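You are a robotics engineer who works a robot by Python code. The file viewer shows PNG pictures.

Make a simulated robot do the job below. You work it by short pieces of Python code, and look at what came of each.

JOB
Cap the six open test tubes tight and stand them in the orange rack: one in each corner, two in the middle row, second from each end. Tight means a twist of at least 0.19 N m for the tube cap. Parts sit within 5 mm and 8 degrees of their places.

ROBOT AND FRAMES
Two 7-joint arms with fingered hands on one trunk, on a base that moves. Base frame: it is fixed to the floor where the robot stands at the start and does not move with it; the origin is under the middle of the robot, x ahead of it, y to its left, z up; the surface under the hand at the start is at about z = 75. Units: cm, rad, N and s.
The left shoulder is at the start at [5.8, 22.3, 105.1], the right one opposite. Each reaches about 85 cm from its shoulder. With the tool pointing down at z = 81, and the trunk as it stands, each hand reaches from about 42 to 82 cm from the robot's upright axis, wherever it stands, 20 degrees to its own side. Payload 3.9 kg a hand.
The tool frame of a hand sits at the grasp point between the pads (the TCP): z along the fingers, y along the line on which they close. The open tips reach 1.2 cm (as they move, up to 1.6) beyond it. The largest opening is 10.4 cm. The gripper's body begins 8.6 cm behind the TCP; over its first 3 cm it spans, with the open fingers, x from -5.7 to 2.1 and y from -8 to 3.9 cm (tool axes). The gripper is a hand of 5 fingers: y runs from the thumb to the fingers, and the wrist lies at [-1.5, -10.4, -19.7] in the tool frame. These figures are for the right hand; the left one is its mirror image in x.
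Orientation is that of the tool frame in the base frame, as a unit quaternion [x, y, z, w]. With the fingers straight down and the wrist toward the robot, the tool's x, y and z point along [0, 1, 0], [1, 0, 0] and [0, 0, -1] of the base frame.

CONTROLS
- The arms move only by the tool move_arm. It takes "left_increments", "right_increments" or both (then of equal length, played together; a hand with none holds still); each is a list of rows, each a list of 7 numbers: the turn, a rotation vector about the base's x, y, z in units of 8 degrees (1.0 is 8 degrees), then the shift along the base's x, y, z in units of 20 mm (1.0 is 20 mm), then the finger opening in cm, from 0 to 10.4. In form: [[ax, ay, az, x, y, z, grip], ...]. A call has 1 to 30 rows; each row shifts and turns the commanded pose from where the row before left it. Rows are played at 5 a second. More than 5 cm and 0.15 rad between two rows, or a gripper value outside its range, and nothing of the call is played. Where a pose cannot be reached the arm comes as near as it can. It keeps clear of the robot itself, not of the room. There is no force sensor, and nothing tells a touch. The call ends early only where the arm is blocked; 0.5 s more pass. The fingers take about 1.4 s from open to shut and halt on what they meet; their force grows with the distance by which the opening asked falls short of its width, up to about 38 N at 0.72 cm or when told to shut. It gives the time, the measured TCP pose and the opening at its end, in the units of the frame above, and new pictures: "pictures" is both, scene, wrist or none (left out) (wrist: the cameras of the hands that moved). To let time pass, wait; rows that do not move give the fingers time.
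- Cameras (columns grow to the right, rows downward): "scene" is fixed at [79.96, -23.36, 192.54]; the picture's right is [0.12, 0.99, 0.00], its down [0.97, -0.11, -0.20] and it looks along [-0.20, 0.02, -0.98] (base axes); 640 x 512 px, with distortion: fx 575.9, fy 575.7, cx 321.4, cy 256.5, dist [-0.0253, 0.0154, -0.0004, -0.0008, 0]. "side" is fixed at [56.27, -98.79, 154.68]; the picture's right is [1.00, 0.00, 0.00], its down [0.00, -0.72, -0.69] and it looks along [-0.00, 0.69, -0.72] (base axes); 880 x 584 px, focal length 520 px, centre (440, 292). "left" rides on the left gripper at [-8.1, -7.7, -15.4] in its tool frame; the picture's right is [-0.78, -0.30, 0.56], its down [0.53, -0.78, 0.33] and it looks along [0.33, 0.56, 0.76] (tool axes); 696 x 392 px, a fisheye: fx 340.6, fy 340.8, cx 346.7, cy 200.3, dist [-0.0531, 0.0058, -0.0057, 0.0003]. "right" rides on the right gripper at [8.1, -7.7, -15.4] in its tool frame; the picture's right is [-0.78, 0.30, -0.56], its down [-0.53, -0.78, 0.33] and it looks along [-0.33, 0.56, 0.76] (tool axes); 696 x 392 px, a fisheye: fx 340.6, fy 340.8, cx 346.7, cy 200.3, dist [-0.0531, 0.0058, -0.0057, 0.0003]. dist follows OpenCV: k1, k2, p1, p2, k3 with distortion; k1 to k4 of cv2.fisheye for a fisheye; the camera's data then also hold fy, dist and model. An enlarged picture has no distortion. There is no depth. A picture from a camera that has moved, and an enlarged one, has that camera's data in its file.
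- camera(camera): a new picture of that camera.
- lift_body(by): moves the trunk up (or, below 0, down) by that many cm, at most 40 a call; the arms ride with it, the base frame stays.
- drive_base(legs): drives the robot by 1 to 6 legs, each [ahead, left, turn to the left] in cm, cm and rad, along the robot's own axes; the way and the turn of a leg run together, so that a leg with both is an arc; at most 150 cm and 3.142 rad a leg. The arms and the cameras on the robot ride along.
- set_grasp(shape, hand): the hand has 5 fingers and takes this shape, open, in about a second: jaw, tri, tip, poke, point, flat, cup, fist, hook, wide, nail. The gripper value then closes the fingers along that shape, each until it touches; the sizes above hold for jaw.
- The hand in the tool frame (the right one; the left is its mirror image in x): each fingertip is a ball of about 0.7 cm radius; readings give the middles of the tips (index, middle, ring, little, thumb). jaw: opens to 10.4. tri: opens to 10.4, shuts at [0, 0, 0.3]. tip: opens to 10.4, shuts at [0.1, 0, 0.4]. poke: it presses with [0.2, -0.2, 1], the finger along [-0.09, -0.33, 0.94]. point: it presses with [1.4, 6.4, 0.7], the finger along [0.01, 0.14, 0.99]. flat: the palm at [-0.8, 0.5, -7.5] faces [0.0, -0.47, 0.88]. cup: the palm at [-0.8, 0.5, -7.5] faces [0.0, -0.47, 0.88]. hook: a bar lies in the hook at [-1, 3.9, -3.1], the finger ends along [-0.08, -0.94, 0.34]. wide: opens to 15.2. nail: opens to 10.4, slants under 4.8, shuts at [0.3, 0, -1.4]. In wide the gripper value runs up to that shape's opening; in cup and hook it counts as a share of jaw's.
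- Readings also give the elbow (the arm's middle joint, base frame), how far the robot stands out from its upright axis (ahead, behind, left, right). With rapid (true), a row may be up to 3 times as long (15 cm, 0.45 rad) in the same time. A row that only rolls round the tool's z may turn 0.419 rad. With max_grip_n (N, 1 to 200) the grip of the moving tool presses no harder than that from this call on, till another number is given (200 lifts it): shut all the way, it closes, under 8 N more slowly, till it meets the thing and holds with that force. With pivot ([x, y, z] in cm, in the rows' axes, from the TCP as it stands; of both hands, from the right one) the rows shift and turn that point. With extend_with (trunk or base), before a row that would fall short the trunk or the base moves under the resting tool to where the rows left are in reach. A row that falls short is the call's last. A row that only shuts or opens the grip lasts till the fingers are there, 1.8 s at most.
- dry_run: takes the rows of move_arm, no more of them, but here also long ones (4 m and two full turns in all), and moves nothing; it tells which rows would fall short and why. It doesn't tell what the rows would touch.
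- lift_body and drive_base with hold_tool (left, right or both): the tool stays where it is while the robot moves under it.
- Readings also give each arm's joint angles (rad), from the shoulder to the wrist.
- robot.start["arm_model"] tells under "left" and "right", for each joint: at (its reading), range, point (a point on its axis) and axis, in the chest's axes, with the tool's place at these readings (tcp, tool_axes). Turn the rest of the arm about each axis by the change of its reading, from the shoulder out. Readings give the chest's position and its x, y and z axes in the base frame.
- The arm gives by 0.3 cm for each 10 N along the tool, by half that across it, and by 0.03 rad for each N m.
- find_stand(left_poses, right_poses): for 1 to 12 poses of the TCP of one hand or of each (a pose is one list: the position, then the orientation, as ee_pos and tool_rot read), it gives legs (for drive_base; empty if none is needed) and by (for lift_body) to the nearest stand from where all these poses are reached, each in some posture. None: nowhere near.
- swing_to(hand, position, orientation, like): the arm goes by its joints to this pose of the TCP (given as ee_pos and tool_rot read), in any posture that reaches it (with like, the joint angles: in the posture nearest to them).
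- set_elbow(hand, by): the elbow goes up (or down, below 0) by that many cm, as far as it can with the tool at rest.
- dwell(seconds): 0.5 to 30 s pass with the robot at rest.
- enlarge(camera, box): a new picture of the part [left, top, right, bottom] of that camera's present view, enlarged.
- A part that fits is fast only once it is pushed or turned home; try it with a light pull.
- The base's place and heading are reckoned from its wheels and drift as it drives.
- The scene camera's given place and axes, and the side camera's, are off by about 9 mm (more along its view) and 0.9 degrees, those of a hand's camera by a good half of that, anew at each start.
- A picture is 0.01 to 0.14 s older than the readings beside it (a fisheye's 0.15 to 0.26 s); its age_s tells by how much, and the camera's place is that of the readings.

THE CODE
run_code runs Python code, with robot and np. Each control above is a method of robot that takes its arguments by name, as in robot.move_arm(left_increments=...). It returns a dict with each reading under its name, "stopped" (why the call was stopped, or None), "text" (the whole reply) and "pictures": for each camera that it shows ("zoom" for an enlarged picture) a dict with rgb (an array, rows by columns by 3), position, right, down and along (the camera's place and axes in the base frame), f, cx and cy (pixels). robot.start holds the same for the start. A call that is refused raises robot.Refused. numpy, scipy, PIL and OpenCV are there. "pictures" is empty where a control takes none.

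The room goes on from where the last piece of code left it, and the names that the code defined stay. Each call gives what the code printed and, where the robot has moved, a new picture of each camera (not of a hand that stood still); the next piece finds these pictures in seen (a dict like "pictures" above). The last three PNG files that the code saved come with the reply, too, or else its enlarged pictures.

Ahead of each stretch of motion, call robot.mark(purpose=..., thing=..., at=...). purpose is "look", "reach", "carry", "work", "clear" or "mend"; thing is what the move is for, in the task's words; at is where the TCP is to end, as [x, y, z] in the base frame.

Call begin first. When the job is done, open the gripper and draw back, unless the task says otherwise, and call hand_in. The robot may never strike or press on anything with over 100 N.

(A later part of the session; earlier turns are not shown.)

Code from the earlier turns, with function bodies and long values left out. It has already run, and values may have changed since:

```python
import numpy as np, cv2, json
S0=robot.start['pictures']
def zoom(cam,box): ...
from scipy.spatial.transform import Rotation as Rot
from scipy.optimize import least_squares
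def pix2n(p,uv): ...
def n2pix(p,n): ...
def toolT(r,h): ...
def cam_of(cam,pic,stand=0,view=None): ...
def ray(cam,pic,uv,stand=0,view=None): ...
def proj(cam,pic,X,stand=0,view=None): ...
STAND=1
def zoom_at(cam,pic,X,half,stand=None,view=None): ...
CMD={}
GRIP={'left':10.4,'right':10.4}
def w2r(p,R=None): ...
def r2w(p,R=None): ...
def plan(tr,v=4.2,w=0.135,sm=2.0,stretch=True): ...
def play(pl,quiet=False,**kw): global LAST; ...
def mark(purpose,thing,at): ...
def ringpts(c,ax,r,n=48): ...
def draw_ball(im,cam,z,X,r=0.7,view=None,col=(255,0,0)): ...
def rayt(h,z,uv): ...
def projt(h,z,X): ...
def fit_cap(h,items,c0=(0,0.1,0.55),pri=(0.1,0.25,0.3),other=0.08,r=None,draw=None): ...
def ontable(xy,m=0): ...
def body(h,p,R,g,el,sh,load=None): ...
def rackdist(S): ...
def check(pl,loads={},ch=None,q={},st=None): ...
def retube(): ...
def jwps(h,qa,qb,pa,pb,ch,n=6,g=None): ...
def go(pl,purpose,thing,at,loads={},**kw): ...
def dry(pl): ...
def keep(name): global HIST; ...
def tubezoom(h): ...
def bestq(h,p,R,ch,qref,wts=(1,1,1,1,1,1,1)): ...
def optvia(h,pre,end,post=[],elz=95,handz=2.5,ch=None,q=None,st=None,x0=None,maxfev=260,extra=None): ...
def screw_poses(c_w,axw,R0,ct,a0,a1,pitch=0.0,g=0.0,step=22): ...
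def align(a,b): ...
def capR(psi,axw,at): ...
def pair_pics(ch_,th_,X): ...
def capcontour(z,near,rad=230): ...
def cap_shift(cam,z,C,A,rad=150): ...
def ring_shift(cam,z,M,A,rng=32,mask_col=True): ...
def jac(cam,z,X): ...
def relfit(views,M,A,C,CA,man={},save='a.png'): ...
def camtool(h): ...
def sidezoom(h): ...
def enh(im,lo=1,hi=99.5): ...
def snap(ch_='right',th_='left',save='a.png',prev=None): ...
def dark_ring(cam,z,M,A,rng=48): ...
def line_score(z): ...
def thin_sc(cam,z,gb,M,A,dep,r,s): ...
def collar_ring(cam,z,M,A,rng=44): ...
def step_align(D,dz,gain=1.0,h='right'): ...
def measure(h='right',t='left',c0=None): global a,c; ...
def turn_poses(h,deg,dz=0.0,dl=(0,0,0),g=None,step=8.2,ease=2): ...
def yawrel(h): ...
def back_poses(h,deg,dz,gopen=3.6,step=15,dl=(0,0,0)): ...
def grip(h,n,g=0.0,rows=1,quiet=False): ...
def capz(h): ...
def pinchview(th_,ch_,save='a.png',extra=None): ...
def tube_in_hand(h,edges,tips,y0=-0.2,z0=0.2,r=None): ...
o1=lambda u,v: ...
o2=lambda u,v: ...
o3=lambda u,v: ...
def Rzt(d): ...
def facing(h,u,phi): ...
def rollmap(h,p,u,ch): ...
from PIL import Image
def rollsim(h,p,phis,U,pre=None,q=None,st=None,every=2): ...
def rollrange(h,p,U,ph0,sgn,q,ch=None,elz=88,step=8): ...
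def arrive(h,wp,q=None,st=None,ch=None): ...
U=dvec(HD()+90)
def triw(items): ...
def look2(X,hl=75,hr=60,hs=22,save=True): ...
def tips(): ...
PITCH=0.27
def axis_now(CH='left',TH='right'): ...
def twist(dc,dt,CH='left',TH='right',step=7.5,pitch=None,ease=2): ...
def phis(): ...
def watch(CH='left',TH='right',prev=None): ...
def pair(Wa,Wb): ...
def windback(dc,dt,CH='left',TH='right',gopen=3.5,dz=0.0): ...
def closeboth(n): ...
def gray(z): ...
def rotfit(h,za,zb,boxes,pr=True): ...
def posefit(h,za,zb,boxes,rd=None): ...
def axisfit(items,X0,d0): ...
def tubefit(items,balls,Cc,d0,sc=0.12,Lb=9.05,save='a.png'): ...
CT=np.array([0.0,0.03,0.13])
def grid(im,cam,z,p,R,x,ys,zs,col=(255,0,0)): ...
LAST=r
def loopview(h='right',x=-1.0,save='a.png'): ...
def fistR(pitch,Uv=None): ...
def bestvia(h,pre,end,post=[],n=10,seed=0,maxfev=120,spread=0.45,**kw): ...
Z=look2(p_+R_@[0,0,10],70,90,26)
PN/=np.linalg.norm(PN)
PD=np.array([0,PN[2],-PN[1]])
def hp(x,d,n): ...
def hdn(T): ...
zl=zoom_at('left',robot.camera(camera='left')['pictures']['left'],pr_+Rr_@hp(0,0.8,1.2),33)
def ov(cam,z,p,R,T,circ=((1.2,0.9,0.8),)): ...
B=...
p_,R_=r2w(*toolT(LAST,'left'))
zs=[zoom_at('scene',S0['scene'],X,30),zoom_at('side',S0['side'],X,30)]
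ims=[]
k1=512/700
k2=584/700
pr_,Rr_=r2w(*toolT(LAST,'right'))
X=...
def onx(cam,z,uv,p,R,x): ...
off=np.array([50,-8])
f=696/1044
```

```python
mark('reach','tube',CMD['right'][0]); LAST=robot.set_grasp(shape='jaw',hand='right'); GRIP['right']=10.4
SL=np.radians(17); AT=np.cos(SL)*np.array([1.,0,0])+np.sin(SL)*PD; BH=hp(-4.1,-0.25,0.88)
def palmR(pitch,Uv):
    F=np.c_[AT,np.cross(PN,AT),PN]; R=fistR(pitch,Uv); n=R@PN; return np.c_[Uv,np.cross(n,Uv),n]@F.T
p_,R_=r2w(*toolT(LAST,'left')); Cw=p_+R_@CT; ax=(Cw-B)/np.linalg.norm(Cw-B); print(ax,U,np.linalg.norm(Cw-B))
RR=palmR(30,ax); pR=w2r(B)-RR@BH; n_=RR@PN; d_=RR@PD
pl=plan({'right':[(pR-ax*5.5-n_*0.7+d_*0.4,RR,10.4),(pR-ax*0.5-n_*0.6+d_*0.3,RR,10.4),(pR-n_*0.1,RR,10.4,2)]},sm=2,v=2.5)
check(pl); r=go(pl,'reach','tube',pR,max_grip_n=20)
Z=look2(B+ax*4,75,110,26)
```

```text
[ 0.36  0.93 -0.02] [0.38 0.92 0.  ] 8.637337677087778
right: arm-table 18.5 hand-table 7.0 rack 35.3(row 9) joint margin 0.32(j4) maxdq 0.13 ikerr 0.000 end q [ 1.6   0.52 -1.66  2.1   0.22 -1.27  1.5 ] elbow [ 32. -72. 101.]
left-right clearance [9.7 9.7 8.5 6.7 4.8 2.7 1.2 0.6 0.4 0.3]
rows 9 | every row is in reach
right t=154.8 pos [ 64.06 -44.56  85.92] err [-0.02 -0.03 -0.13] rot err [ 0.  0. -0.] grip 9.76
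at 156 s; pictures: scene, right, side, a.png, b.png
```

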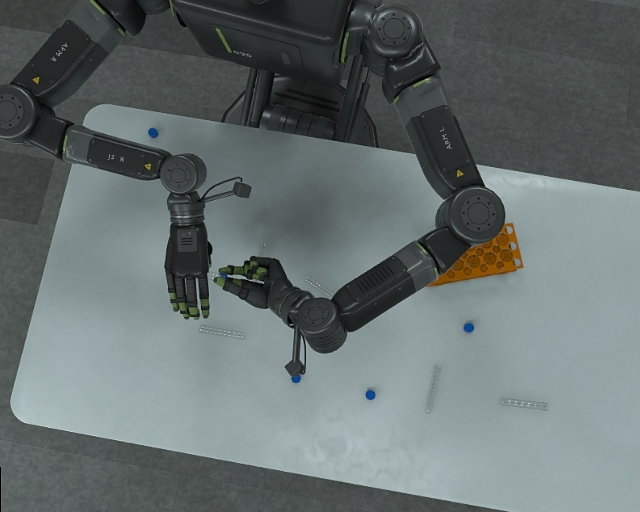

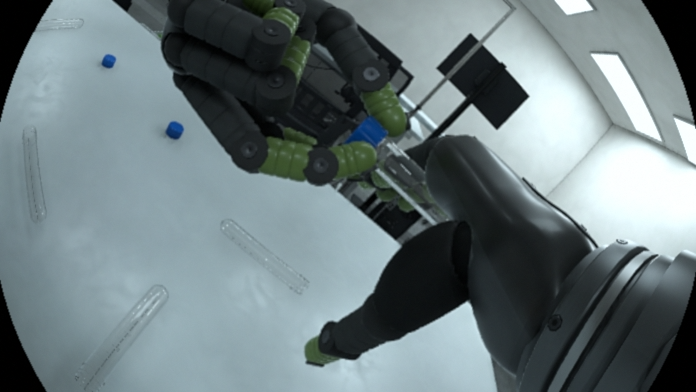

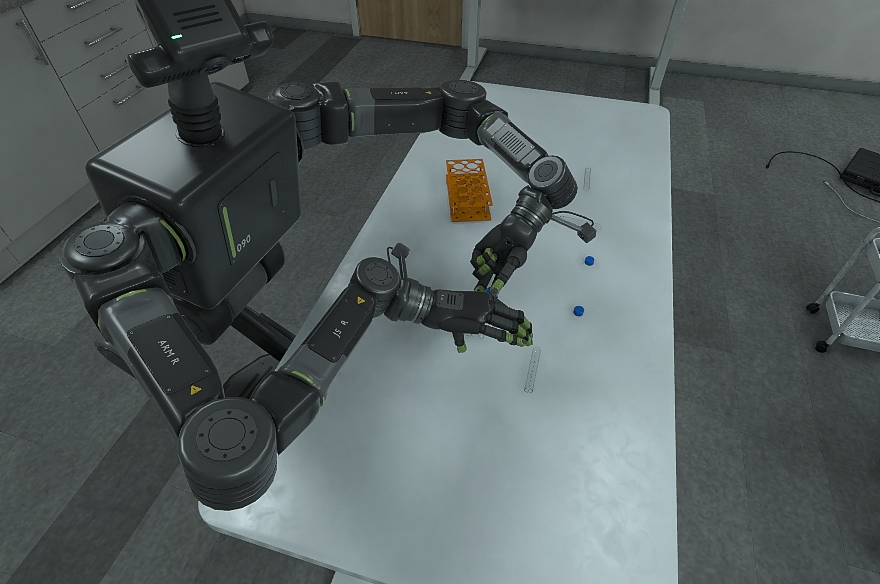

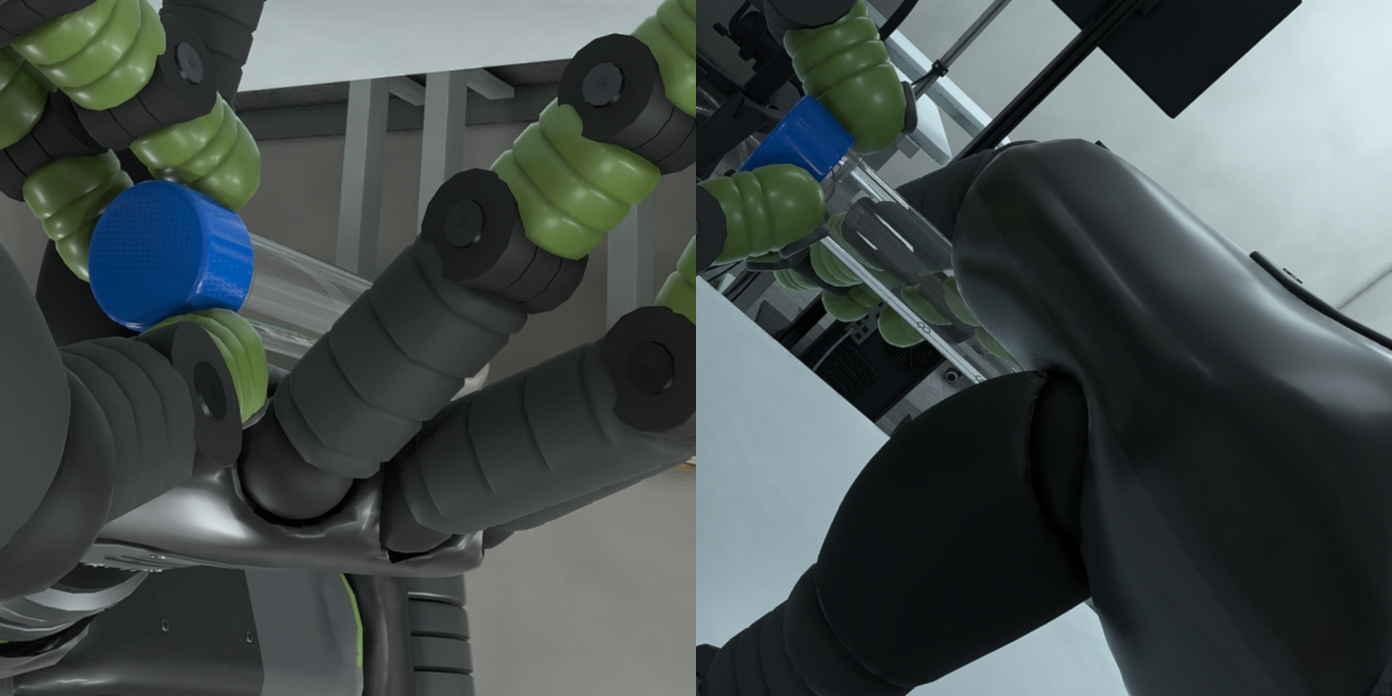

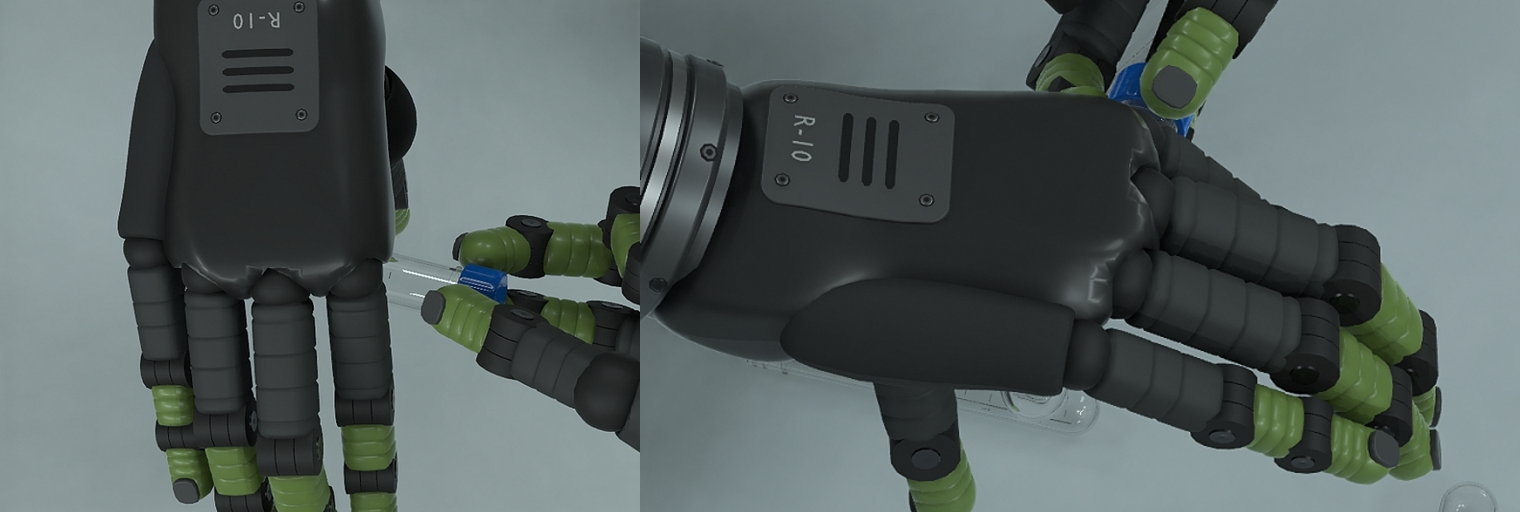

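```python
print(hdn(LAST['right_fingertips']))
mark('reach','tube',CMD['right'][0]); LAST=robot.set_grasp(shape='tip',hand='right'); print(LAST['stopped'],LAST['right_grip_width']); print(hdn(LAST['right_fingertips'])); tips()
Z=look2(B+ax*4,75,110,26)
```

```text
[[ 0.64  8.31  4.39]
 [-1.11  8.56  4.45]
 [-2.83  8.37  4.06]
 [-4.35  7.29  2.52]
 [ 0.02 -1.98  9.81]]
None 9.26
[[-0.07  8.38  4.29]
 [-0.87  0.52  2.99]
 [-2.46  0.01  2.76]
 [-3.61 -0.4   2.26]
 [ 0.02 -1.98  9.81]]
left w 0.93 [[-0.97, 0.95, 0.42], [0.92, 0.92, 0.43], [0.13, -1.59, 0.28]]
right w 9.26 [[-0.07, 5.87, 0.23], [-0.87, -0.45, -4.62], [0.02, -5.87, 0.22]]
at 158 s; pictures: scene, right, side, a.png, b.png
```

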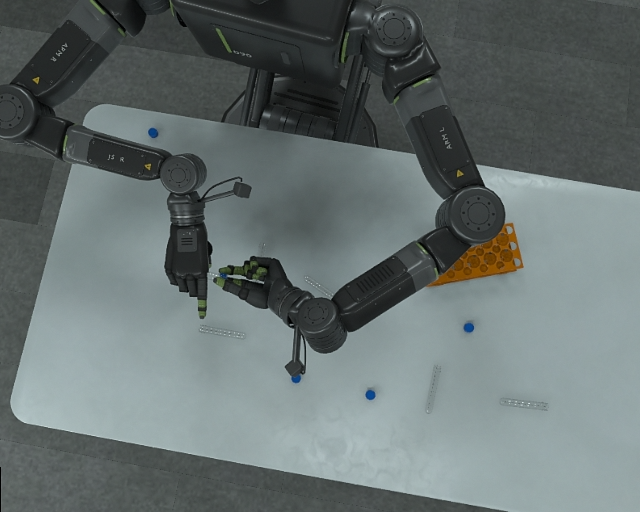

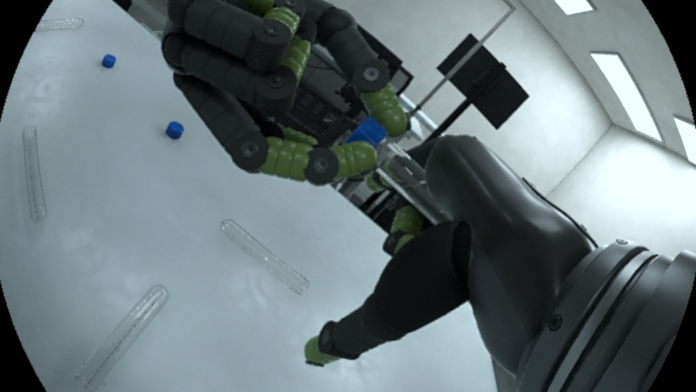

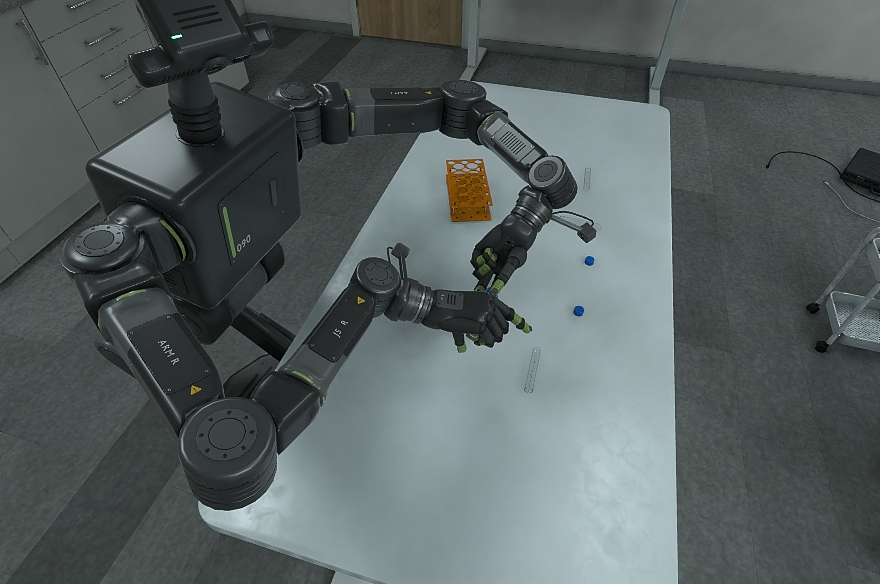

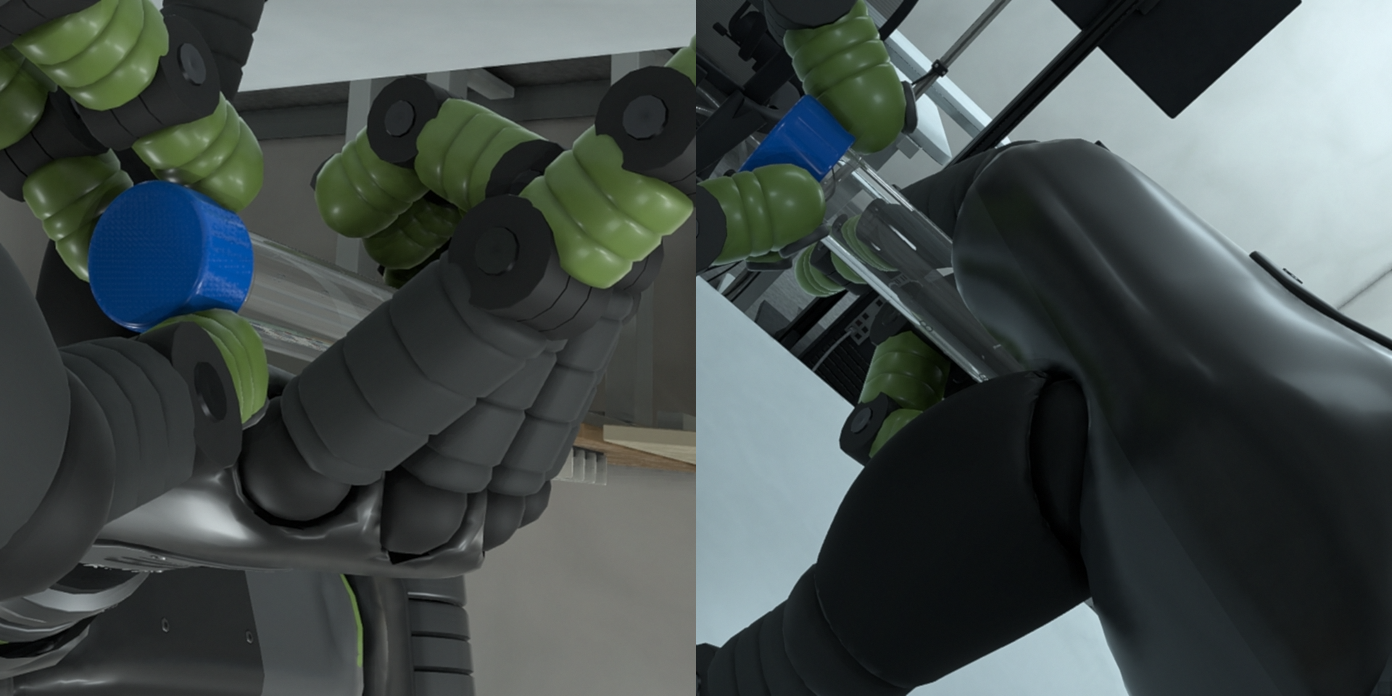

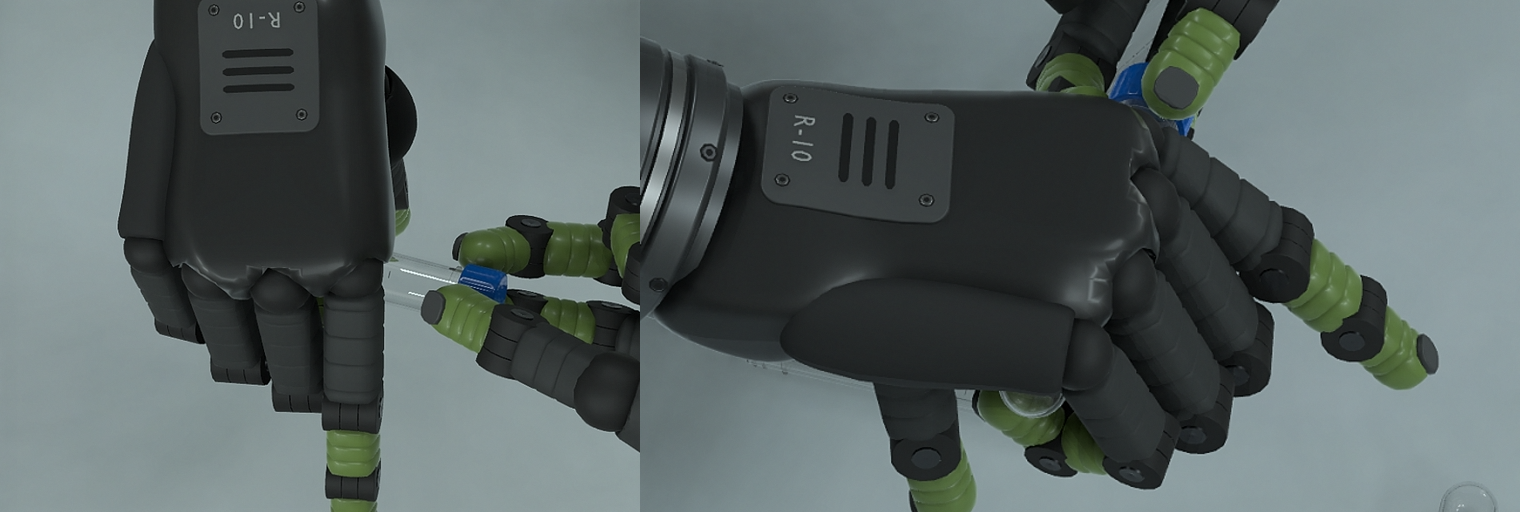

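```python
GRIP['right']=10.4; mark('reach','tube',CMD['right'][0]); r=grip('right',20,rows=3); print(hdn(LAST['right_fingertips'])); tips()
Z=look2(B+ax*4,75,110,26)
```

```text
right t=164.6 pos [ 64.1  -44.59  85.95] err [ 0.02 -0.06 -0.1 ] rot err [ 0.01  0.   -0.01] grip 0.68
[[ 0.52  4.35  6.54]
 [-0.83  0.1   1.77]
 [-2.5  -0.4   1.58]
 [-3.59 -0.86  1.14]
 [ 0.05  3.45  6.69]]
left w 0.94 [[-0.89, 1.02, 0.35], [0.92, 0.92, 0.43], [-0.08, -1.58, 0.25]]
right w 0.68 [[0.52, 1.25, 0.32], [-0.83, -0.25, -5.89], [0.05, 0.39, 0.03]]
at 166 s; pictures: scene, right, side, a.png, b.png
```

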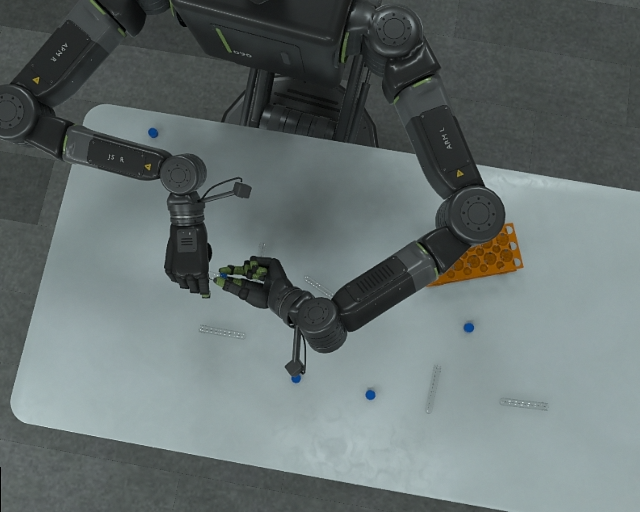

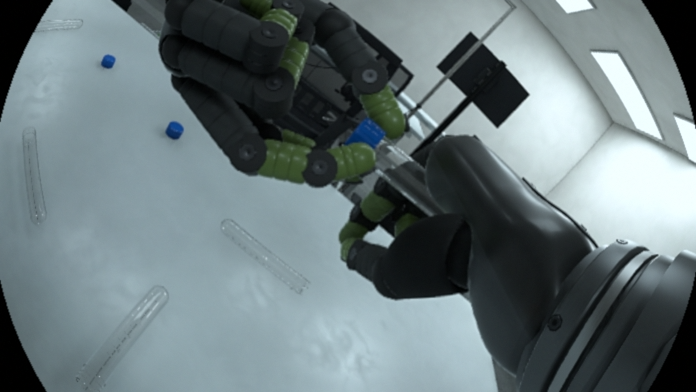

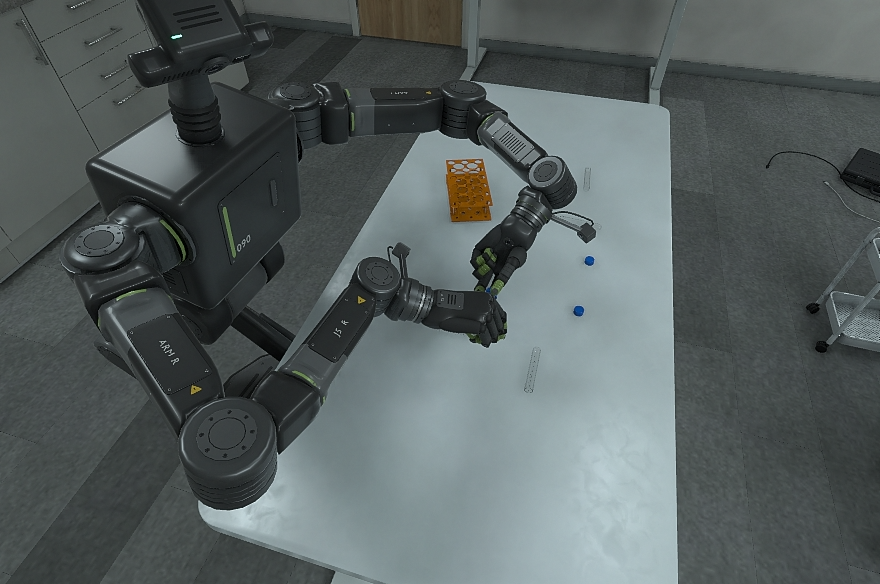

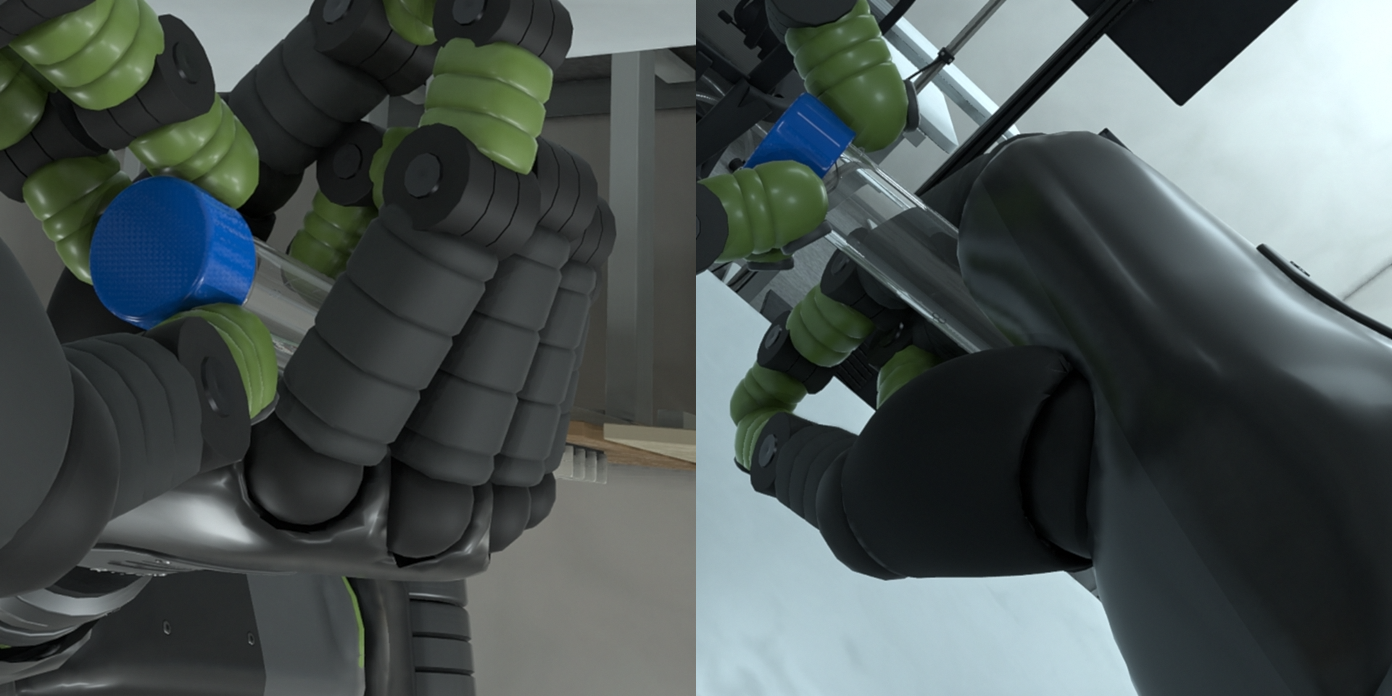

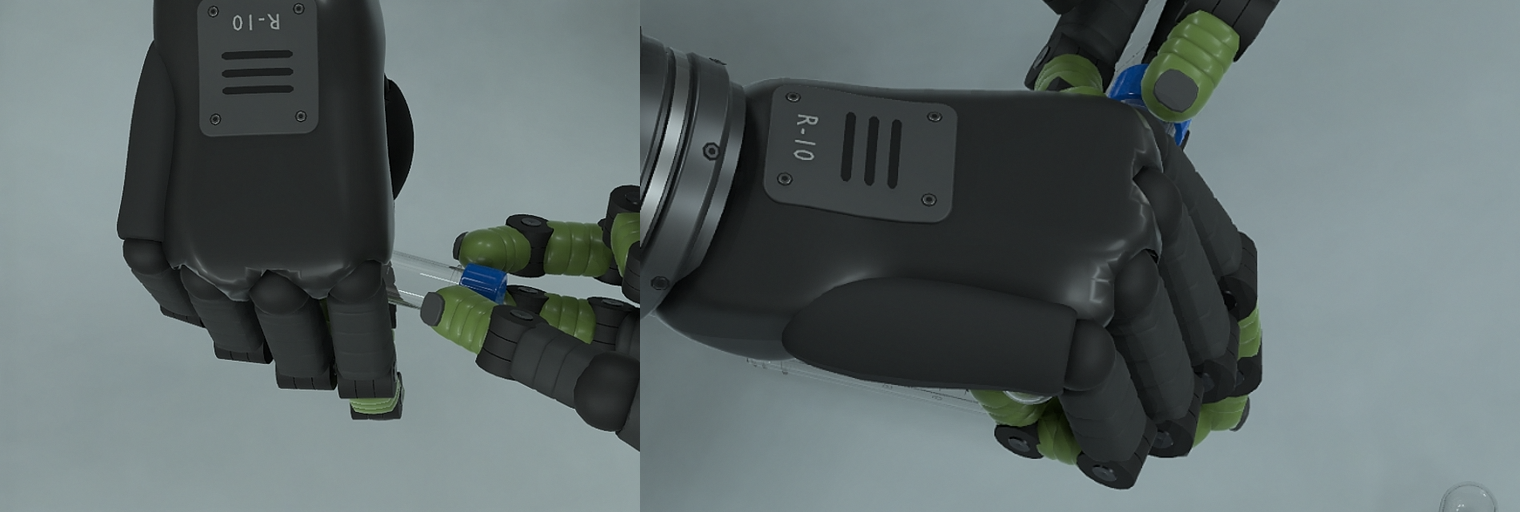

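```python
cC=CMD['left'][0]+CMD['left'][1]@CT; RL=facing('left',U,-138)
pl=plan({'left':[(None,None,3.6,1),(cC-RL@CT,RL,3.6)]},sm=1)
mark('work','cap',cC); r=play(pl,max_grip_n=20); tips(); print(hdn(LAST['right_fingertips']))
p_,R_=r2w(*toolT(LAST,'left')); Z=look2(p_+R_@[0,0,1.2],60,60,14)
REF=robot.camera(camera='right')['pictures']['right']
```

```text
left t=168.5 pos [ 63.35 -40.03  91.9 ] err [-0.2   0.29 -0.15] rot err [ 0. -0. -0.] grip 3.62
left w 3.62 [[-0.81, 2.54, 0.41], [0.79, 2.55, 0.36], [0.05, -2.57, 0.33]]
right w 0.68 [[0.61, 1.09, 0.32], [-0.83, -0.25, -5.89], [0.05, 0.39, 0.03]]
[[ 0.61  4.2   6.62]
 [-0.83  0.1   1.77]
 [-2.5  -0.42  1.34]
 [-3.71 -0.85  0.98]
 [ 0.05  3.45  6.69]]
at 172 s; pictures: scene, left, side, a.png, b.png
```

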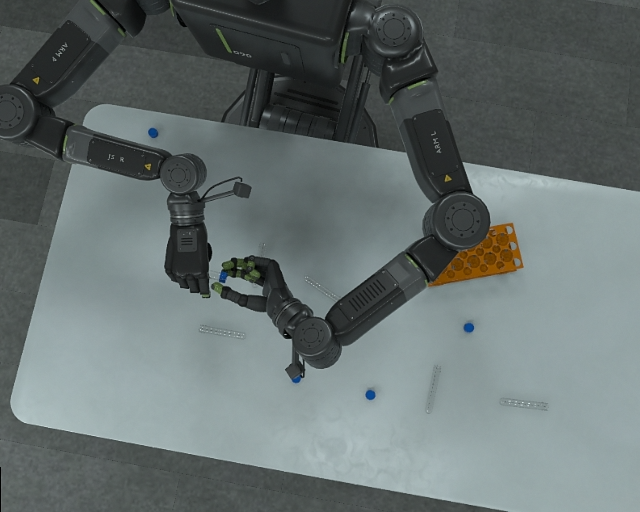

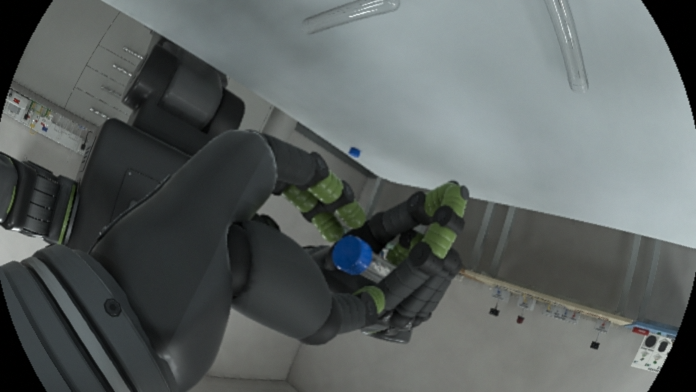

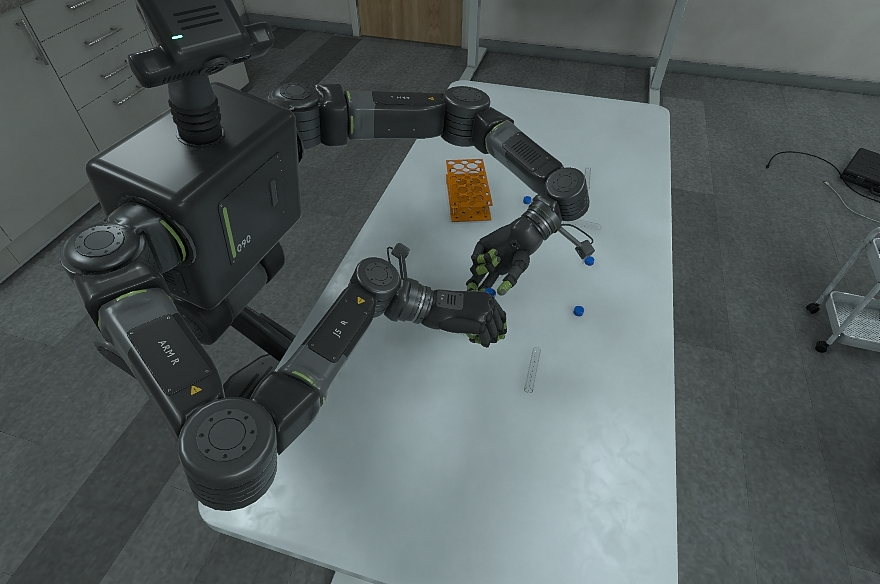

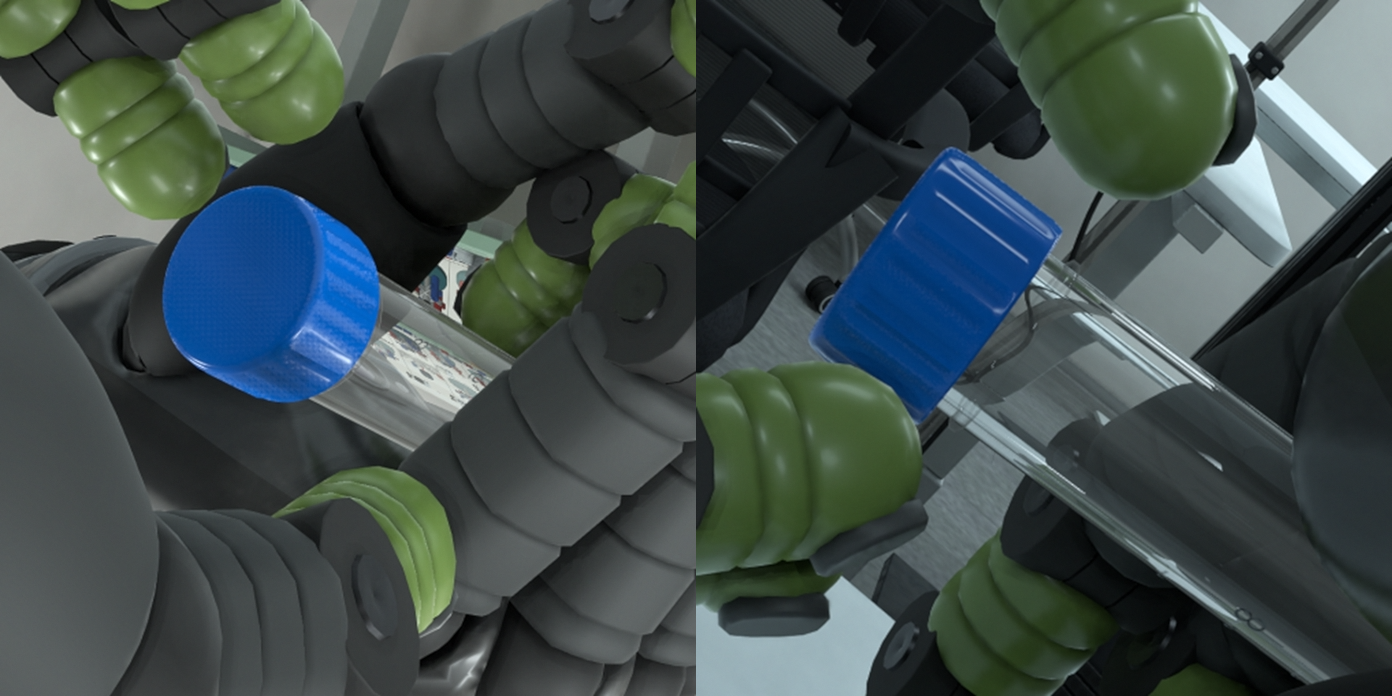

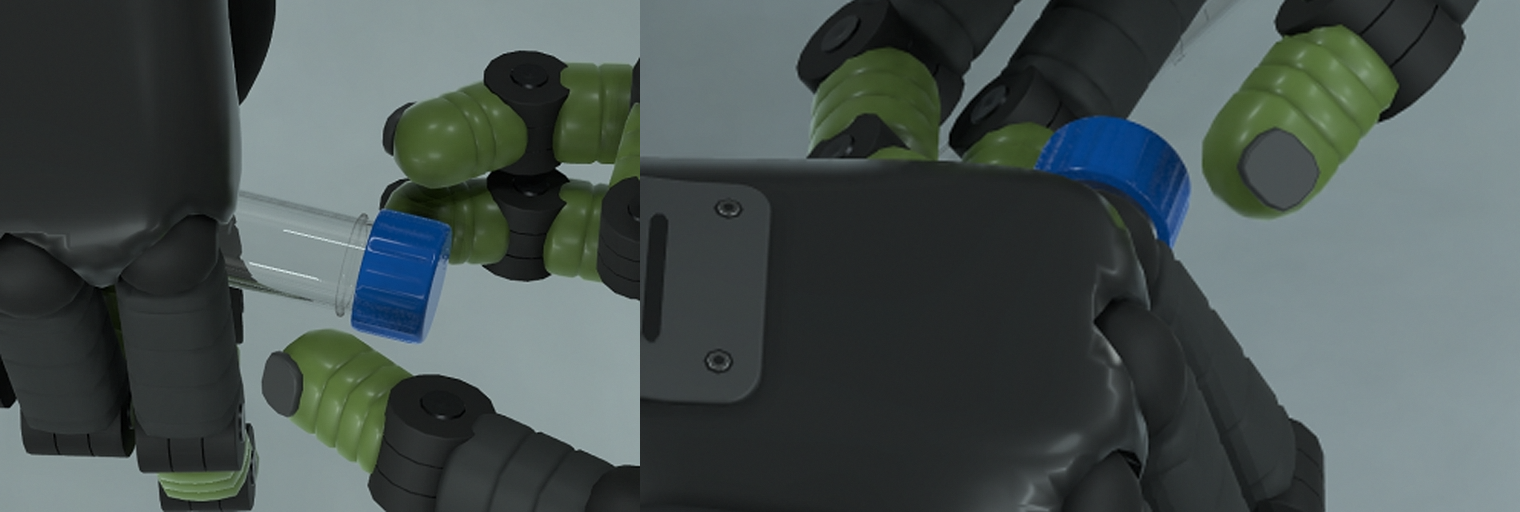

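```python
r=robot.camera(camera='left'); print({k:r[k] for k in r if k in('time','right_fingertips','left_ee_pos')})
p_,R_=r2w(*toolT(LAST,'left')); Z=look2(p_+R_@[0,0,1.2],60,60,14,save=False)
c,a,ims=fit_cap('left',[('left',Z['left']),('right',Z['right']),('scene',Z['scene'])],c0=(0.0,0.3,0.1),pri=(0.4,0.4,0.4))
Image.fromarray(np.hstack(ims)).save('a.png')
pr_,Rr_=r2w(*toolT(LAST,'right')); Cw=p_+R_@c; aw=R_@a; print(Cw,aw,'in right',hdn(Rr_.T@(Cw-pr_)),hdn(Rr_.T@(Cw-aw*8.7-pr_)))
```

```text
{}
cap centre [-0.29  0.09 -0.25] +- [0.02 0.02 0.03] tilt deg (x,y) [-4.6  5.5] +- [0.1 0.2] shifts [ 0.   -0.    0.58  0.25 -0.26 -0.39] cost 657.0
[ 63.78 -39.8   91.62] [ 0.36  0.93 -0.12] in right [[4.58 2.42 1.07]] [[-3.68 -0.11  0.1 ]]
at 175 s; pictures: a.png
```

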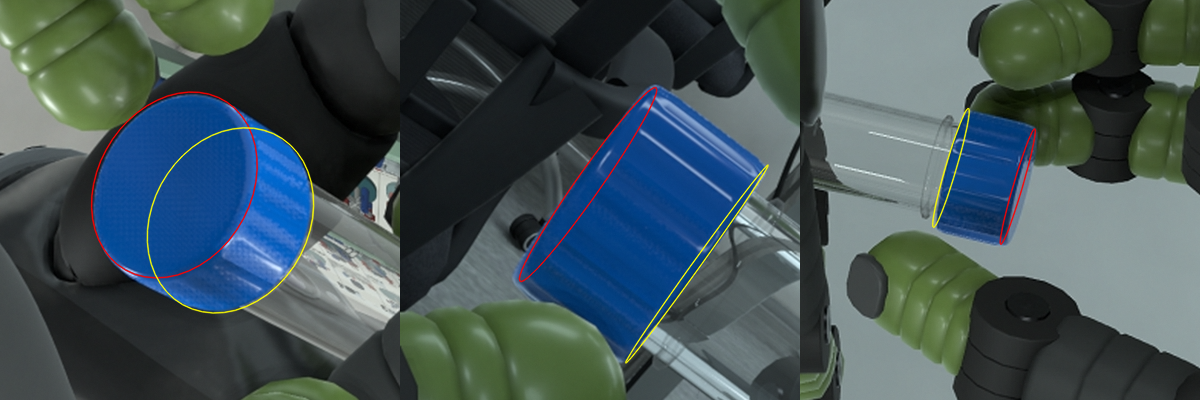

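```python
def tool_from_pic(h,pic):
    pw,Rw=cam_of(h,pic,STAND,None); pc,Rc=camtool(h); R=Rw@Rc.T; return pw-R@pc,R
for h in('left','right'):
    p1,R1=tool_from_pic(h,Z[h]); p2,R2=r2w(*toolT(LAST,h)); print(h,p1-p2,1000*Rot.from_matrix(R1@R2.T).as_rotvec())
items=[]
for cam,s in(('left',(0,0)),('right',(0.58,0.25)),('scene',(-0.26,-0.39))):
    z=Z[cam]; f_=(lambda X:projt('left',z,X)) if cam=='left' else (lambda X:proj(cam,z,p_+X@R_.T,STAND))
    sc=np.ptp(f_(ringpts(np.array([0,0.3,0.1]),[0,0,1],1.0)),axis=0).max()/2; items.append((cam,z,f_(c[None])[0]+np.array(s)*sc))
Cw=triw(items); print(R_.T@(Cw-p_)); Cw2=triw(items[1:]); print(R_.T@(Cw2-p_))
o,d=rayt('left',Z['left'],items[0][2]); X=R_.T@(Cw-p_); print('on own ray',o+d*((X-o)@d))
```

```text
left [0.01 0.1  0.14] [-1.81  0.05  0.41]
right [ 0.01 -0.09  0.1 ] [-1.59  0.55 -0.85]
tri [ 63.35 -40.03  91.81] resid [0.07, 0.1, 0.06]
[0.05 0.19 0.13]
tri [ 63.38 -40.06  91.84] resid [0.07, 0.07]
[0.05 0.14 0.14]
on own ray [-0.09  0.29  0.15]
at 175 s; pictures: none, as the robot has not moved
```

```python
C,d=tubefit([('left',Z['left'],[(385,281),(510,356),(315,402),(410,452)]),('right',Z['right'],[(369,270),(589,440),(254,420),(604,672)]),('scene',Z['scene'],[(245,192),(345,213),(245,290),(330,310)])],[],Cw,-aw,Lb=8.75)
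print('in left',R_.T@(C-p_),R_.T@d,'in right',hdn(Rr_.T@(C-pr_)),hdn(Rr_.T@(C+d*8.7-pr_)))
```

```text
cap [ 63.37 -40.04  91.82] dir [-0.3  -0.95  0.1 ] cost 3.2 shifts [ 0.02 -0.01 -0.04 -0.04  0.02  0.04 -0.    0.    0.  ]
in left [0.04 0.17 0.13] [ 0.03 -0.13  0.99] in right [[4.32 2.04 0.88]] [[-4.11  0.04  0.07]]
at 175 s; pictures: a.png
```

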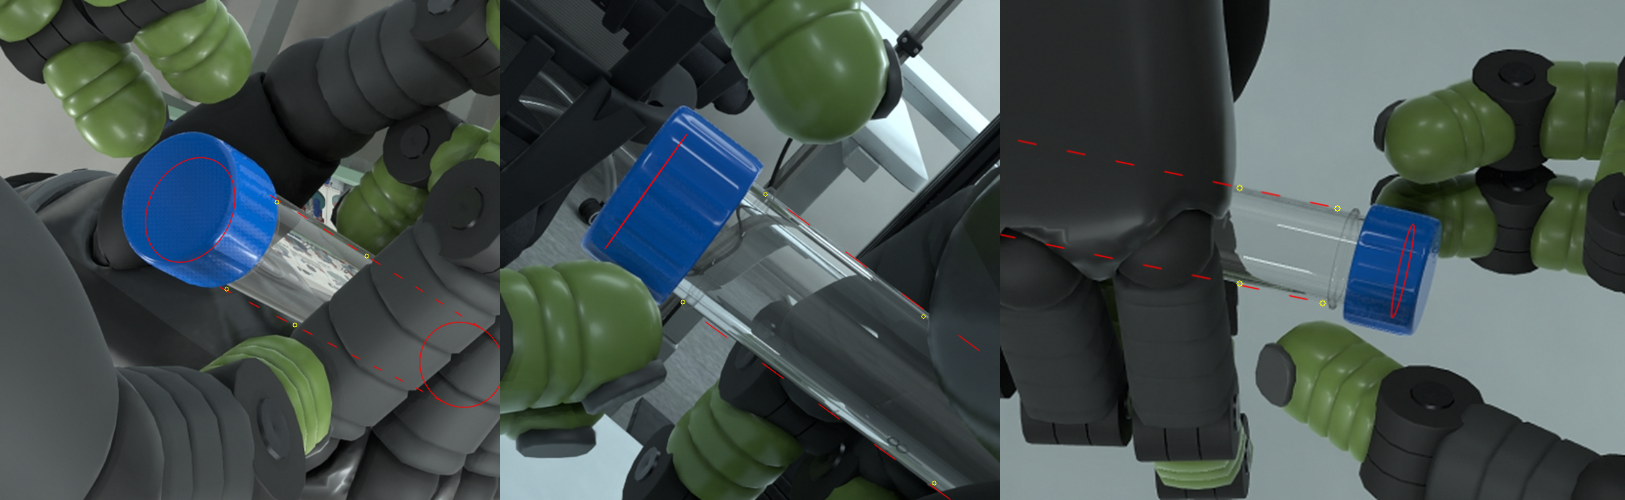

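```python
def nudge(h,c_meas,ax_meas,c_want,g):
    """move hand so that the measured point/axis (tool frame) go to c_want / +z"""
    p,R=CMD[h]; Q=align(np.array([0,0,1.]),ax_meas); R2=R@Q; return (p+R@c_meas-R2@c_want,R2,g)
CT=np.array([0,0.03,0.15])
wp=nudge('left',R_.T@(C-p_),R_.T@d,CT,3.0)
pl=plan({'left':[wp+(2,)]},sm=1); pl['left'].append((wp[0],wp[1],0.0))
def roll1(h,deg,step=7.5,ease=1,adv=None,g=None,start=None):
    p,R=start or CMD[h]; c=p+R@CT; a=R[:,2]; adv=PITCH*deg/360 if adv is None else adv; g=GRIP[h] if g is None else g
    n=int(np.ceil(abs(deg)/step))+ease; v=np.minimum(np.minimum(np.arange(1,n+1),np.arange(n,0,-1))/(ease+1),1); s=np.r_[0,np.cumsum(v)/v.sum()]
    return [(c+a*adv*t-R@Rzt(deg*t)@CT,R@Rzt(deg*t),g) for t in s]
def bgmask(pic):
    m=np.zeros(pic['rgb'].shape[:2],np.uint8); cv2.fillPoly(m,[np.array([[425,5],[600,5],[660,110],[680,235],[600,225],[545,180],[470,120],[425,125]])],1); return m
def rotbg(h,pa,pb,mask):
    from scipy.ndimage import map_coordinates
    A=cv2.GaussianBlur(cv2.cvtColor(pa['rgb'],cv2.COLOR_RGB2GRAY).astype(np.float32),(0,0),1.0); Bi=cv2.GaussianBlur(cv2.cvtColor(pb['rgb'],cv2.COLOR_RGB2GRAY).astype(np.float32),(0,0),1.0)
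    gm=np.hypot(cv2.Sobel(A,cv2.CV_32F,1,0),cv2.Sobel(A,cv2.CV_32F,0,1)); v,u=np.nonzero((mask>0)&(cv2.dilate((gm>25).astype(np.uint8),np.ones((5,5)))>0))
    pc,Rc=camtool(h); n=pix2n(pa,np.c_[u,v]+0.5); D=np.c_[n,np.ones(len(n))]@Rc.T; a=A[v,u]
    def f(x):
        e=(D@Rot.from_rotvec(x/1000).as_matrix())@Rc; q=n2pix(pb,e[:,:2]/e[:,2:])-0.5; b=map_coordinates(Bi,[q[:,1],q[:,0]],order=1,mode='nearest')
        M=np.c_[b,np.ones(len(b))]; return M@np.linalg.lstsq(M,a,rcond=None)[0]-a
    def J(x): return np.stack([(f(x+e)-f(x-e))/1.0 for e in np.eye(3)*0.5],1)
    s=least_squares(f,np.zeros(3),jac=J,loss='soft_l1',f_scale=2); sd=np.sqrt(np.diag(np.linalg.inv(s.jac.T@s.jac)))*np.sqrt(np.mean(s.fun**2))*3
    return s.x,sd,np.sqrt(np.mean(s.fun**2))
def gauge(ref=None,mask=None):
    pic=robot.camera(camera='right')['pictures']['right']; x,sd,rms=rotbg('right',ref or REF,pic,bgmask(pic) if mask is None else mask)
    print('right hand give mrad: about tube %.1f, about d %.1f, about n %.1f'%(x@AT,x@np.cross(PN,AT),x@PN),'sd',sd,'rms %.1f'%rms); return pic
def watch2():
    o={'c':zoom('left',[296,195,416,315]),'t':zoom('right',[345,105,455,215])}; p_,R_=r2w(*toolT(LAST,'left')); o['scene']=zoom_at('scene',S0['scene'],p_+R_@[0,0,1],22); o['side']=zoom_at('side',S0['side'],p_,22)
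    tips(); print(hdn(LAST['right_fingertips'])[1:4].tolist()); return o
def strip(Ws,save='a.png'):
    g=lambda im:np.clip((im/255.)**0.7*255,0,255).astype(np.uint8)
    Image.fromarray(np.vstack([np.hstack([g(W['c']['rgb'][100:600,100:600]) for W in Ws]),np.hstack([cv2.resize(g(W['t']['rgb']),(500,500),interpolation=cv2.INTER_AREA) for W in Ws]),np.hstack([g(W['scene']['rgb'][90:420,70:570]) for W in Ws])])).save(save)
V0=watch2(); gauge()
mark('work','cap',wp[0]); r=play(pl,max_grip_n=20); V1=watch2(); G1=gauge()
assert LAST['left_grip_width']>0.6
r=play({'left':roll1('left',30)},max_grip_n=20); V2=watch2(); G2=gauge(); strip([V0,V1,V2])
```

```text
left w 3.62 [[-0.81, 2.54, 0.41], [0.79, 2.55, 0.36], [0.05, -2.57, 0.33]]
right w 0.68 [[0.61, 1.09, 0.32], [-0.83, -0.25, -5.89], [0.05, 0.39, 0.03]]
[[-0.83, 0.0969280491889838, 1.7734725690803392], [-2.5, -0.4156779937815048, 1.34436297386003], [-3.71, -0.8506012672365204, 0.975795820945973]]
right hand give mrad: about tube -0.0, about d -0.1, about n -0.0 sd [0.05 0.07 0.03] rms 2.5
left t=179.6 pos [ 63.32 -40.    91.85] err [-0.11  0.23 -0.12] rot err [ 0.  0. -0.] grip 1.40
left w 1.40 [[-0.93, 1.45, 0.45], [0.85, 1.4, 0.39], [0.02, -1.29, 0.25]]
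right w 0.68 [[0.61, 1.09, 0.32], [-0.83, -0.25, -5.89], [0.05, 0.39, 0.03]]
[[-0.83, 0.0969280491889838, 1.7734725690803392], [-2.5, -0.4156779937815048, 1.34436297386003], [-3.71, -0.8506012672365204, 0.975795820945973]]
right hand give mrad: about tube -0.2, about d -0.8, about n -0.5 sd [0.08 0.11 0.05] rms 3.1
left t=182.8 pos [ 63.38 -40.1   91.78] err [-0.03  0.15 -0.2 ] rot err [0. 0. 0.] grip 1.29
left w 1.29 [[-0.93, 1.45, 0.45], [0.93, 1.32, 0.21], [-0.07, -1.3, 0.28]]
right w 0.68 [[0.61, 1.09, 0.32], [-0.83, -0.25, -5.89], [0.05, 0.39, 0.03]]
[[-0.83, 0.0969280491889838, 1.7734725690803392], [-2.5, -0.4156779937815048, 1.34436297386003], [-3.71, -0.8506012672365204, 0.975795820945973]]
right hand give mrad: about tube -0.8, about d 1.7, about n -0.3 sd [0.05 0.07 0.03] rms 2.2
at 184 s; pictures: scene, left, side, a.png
```

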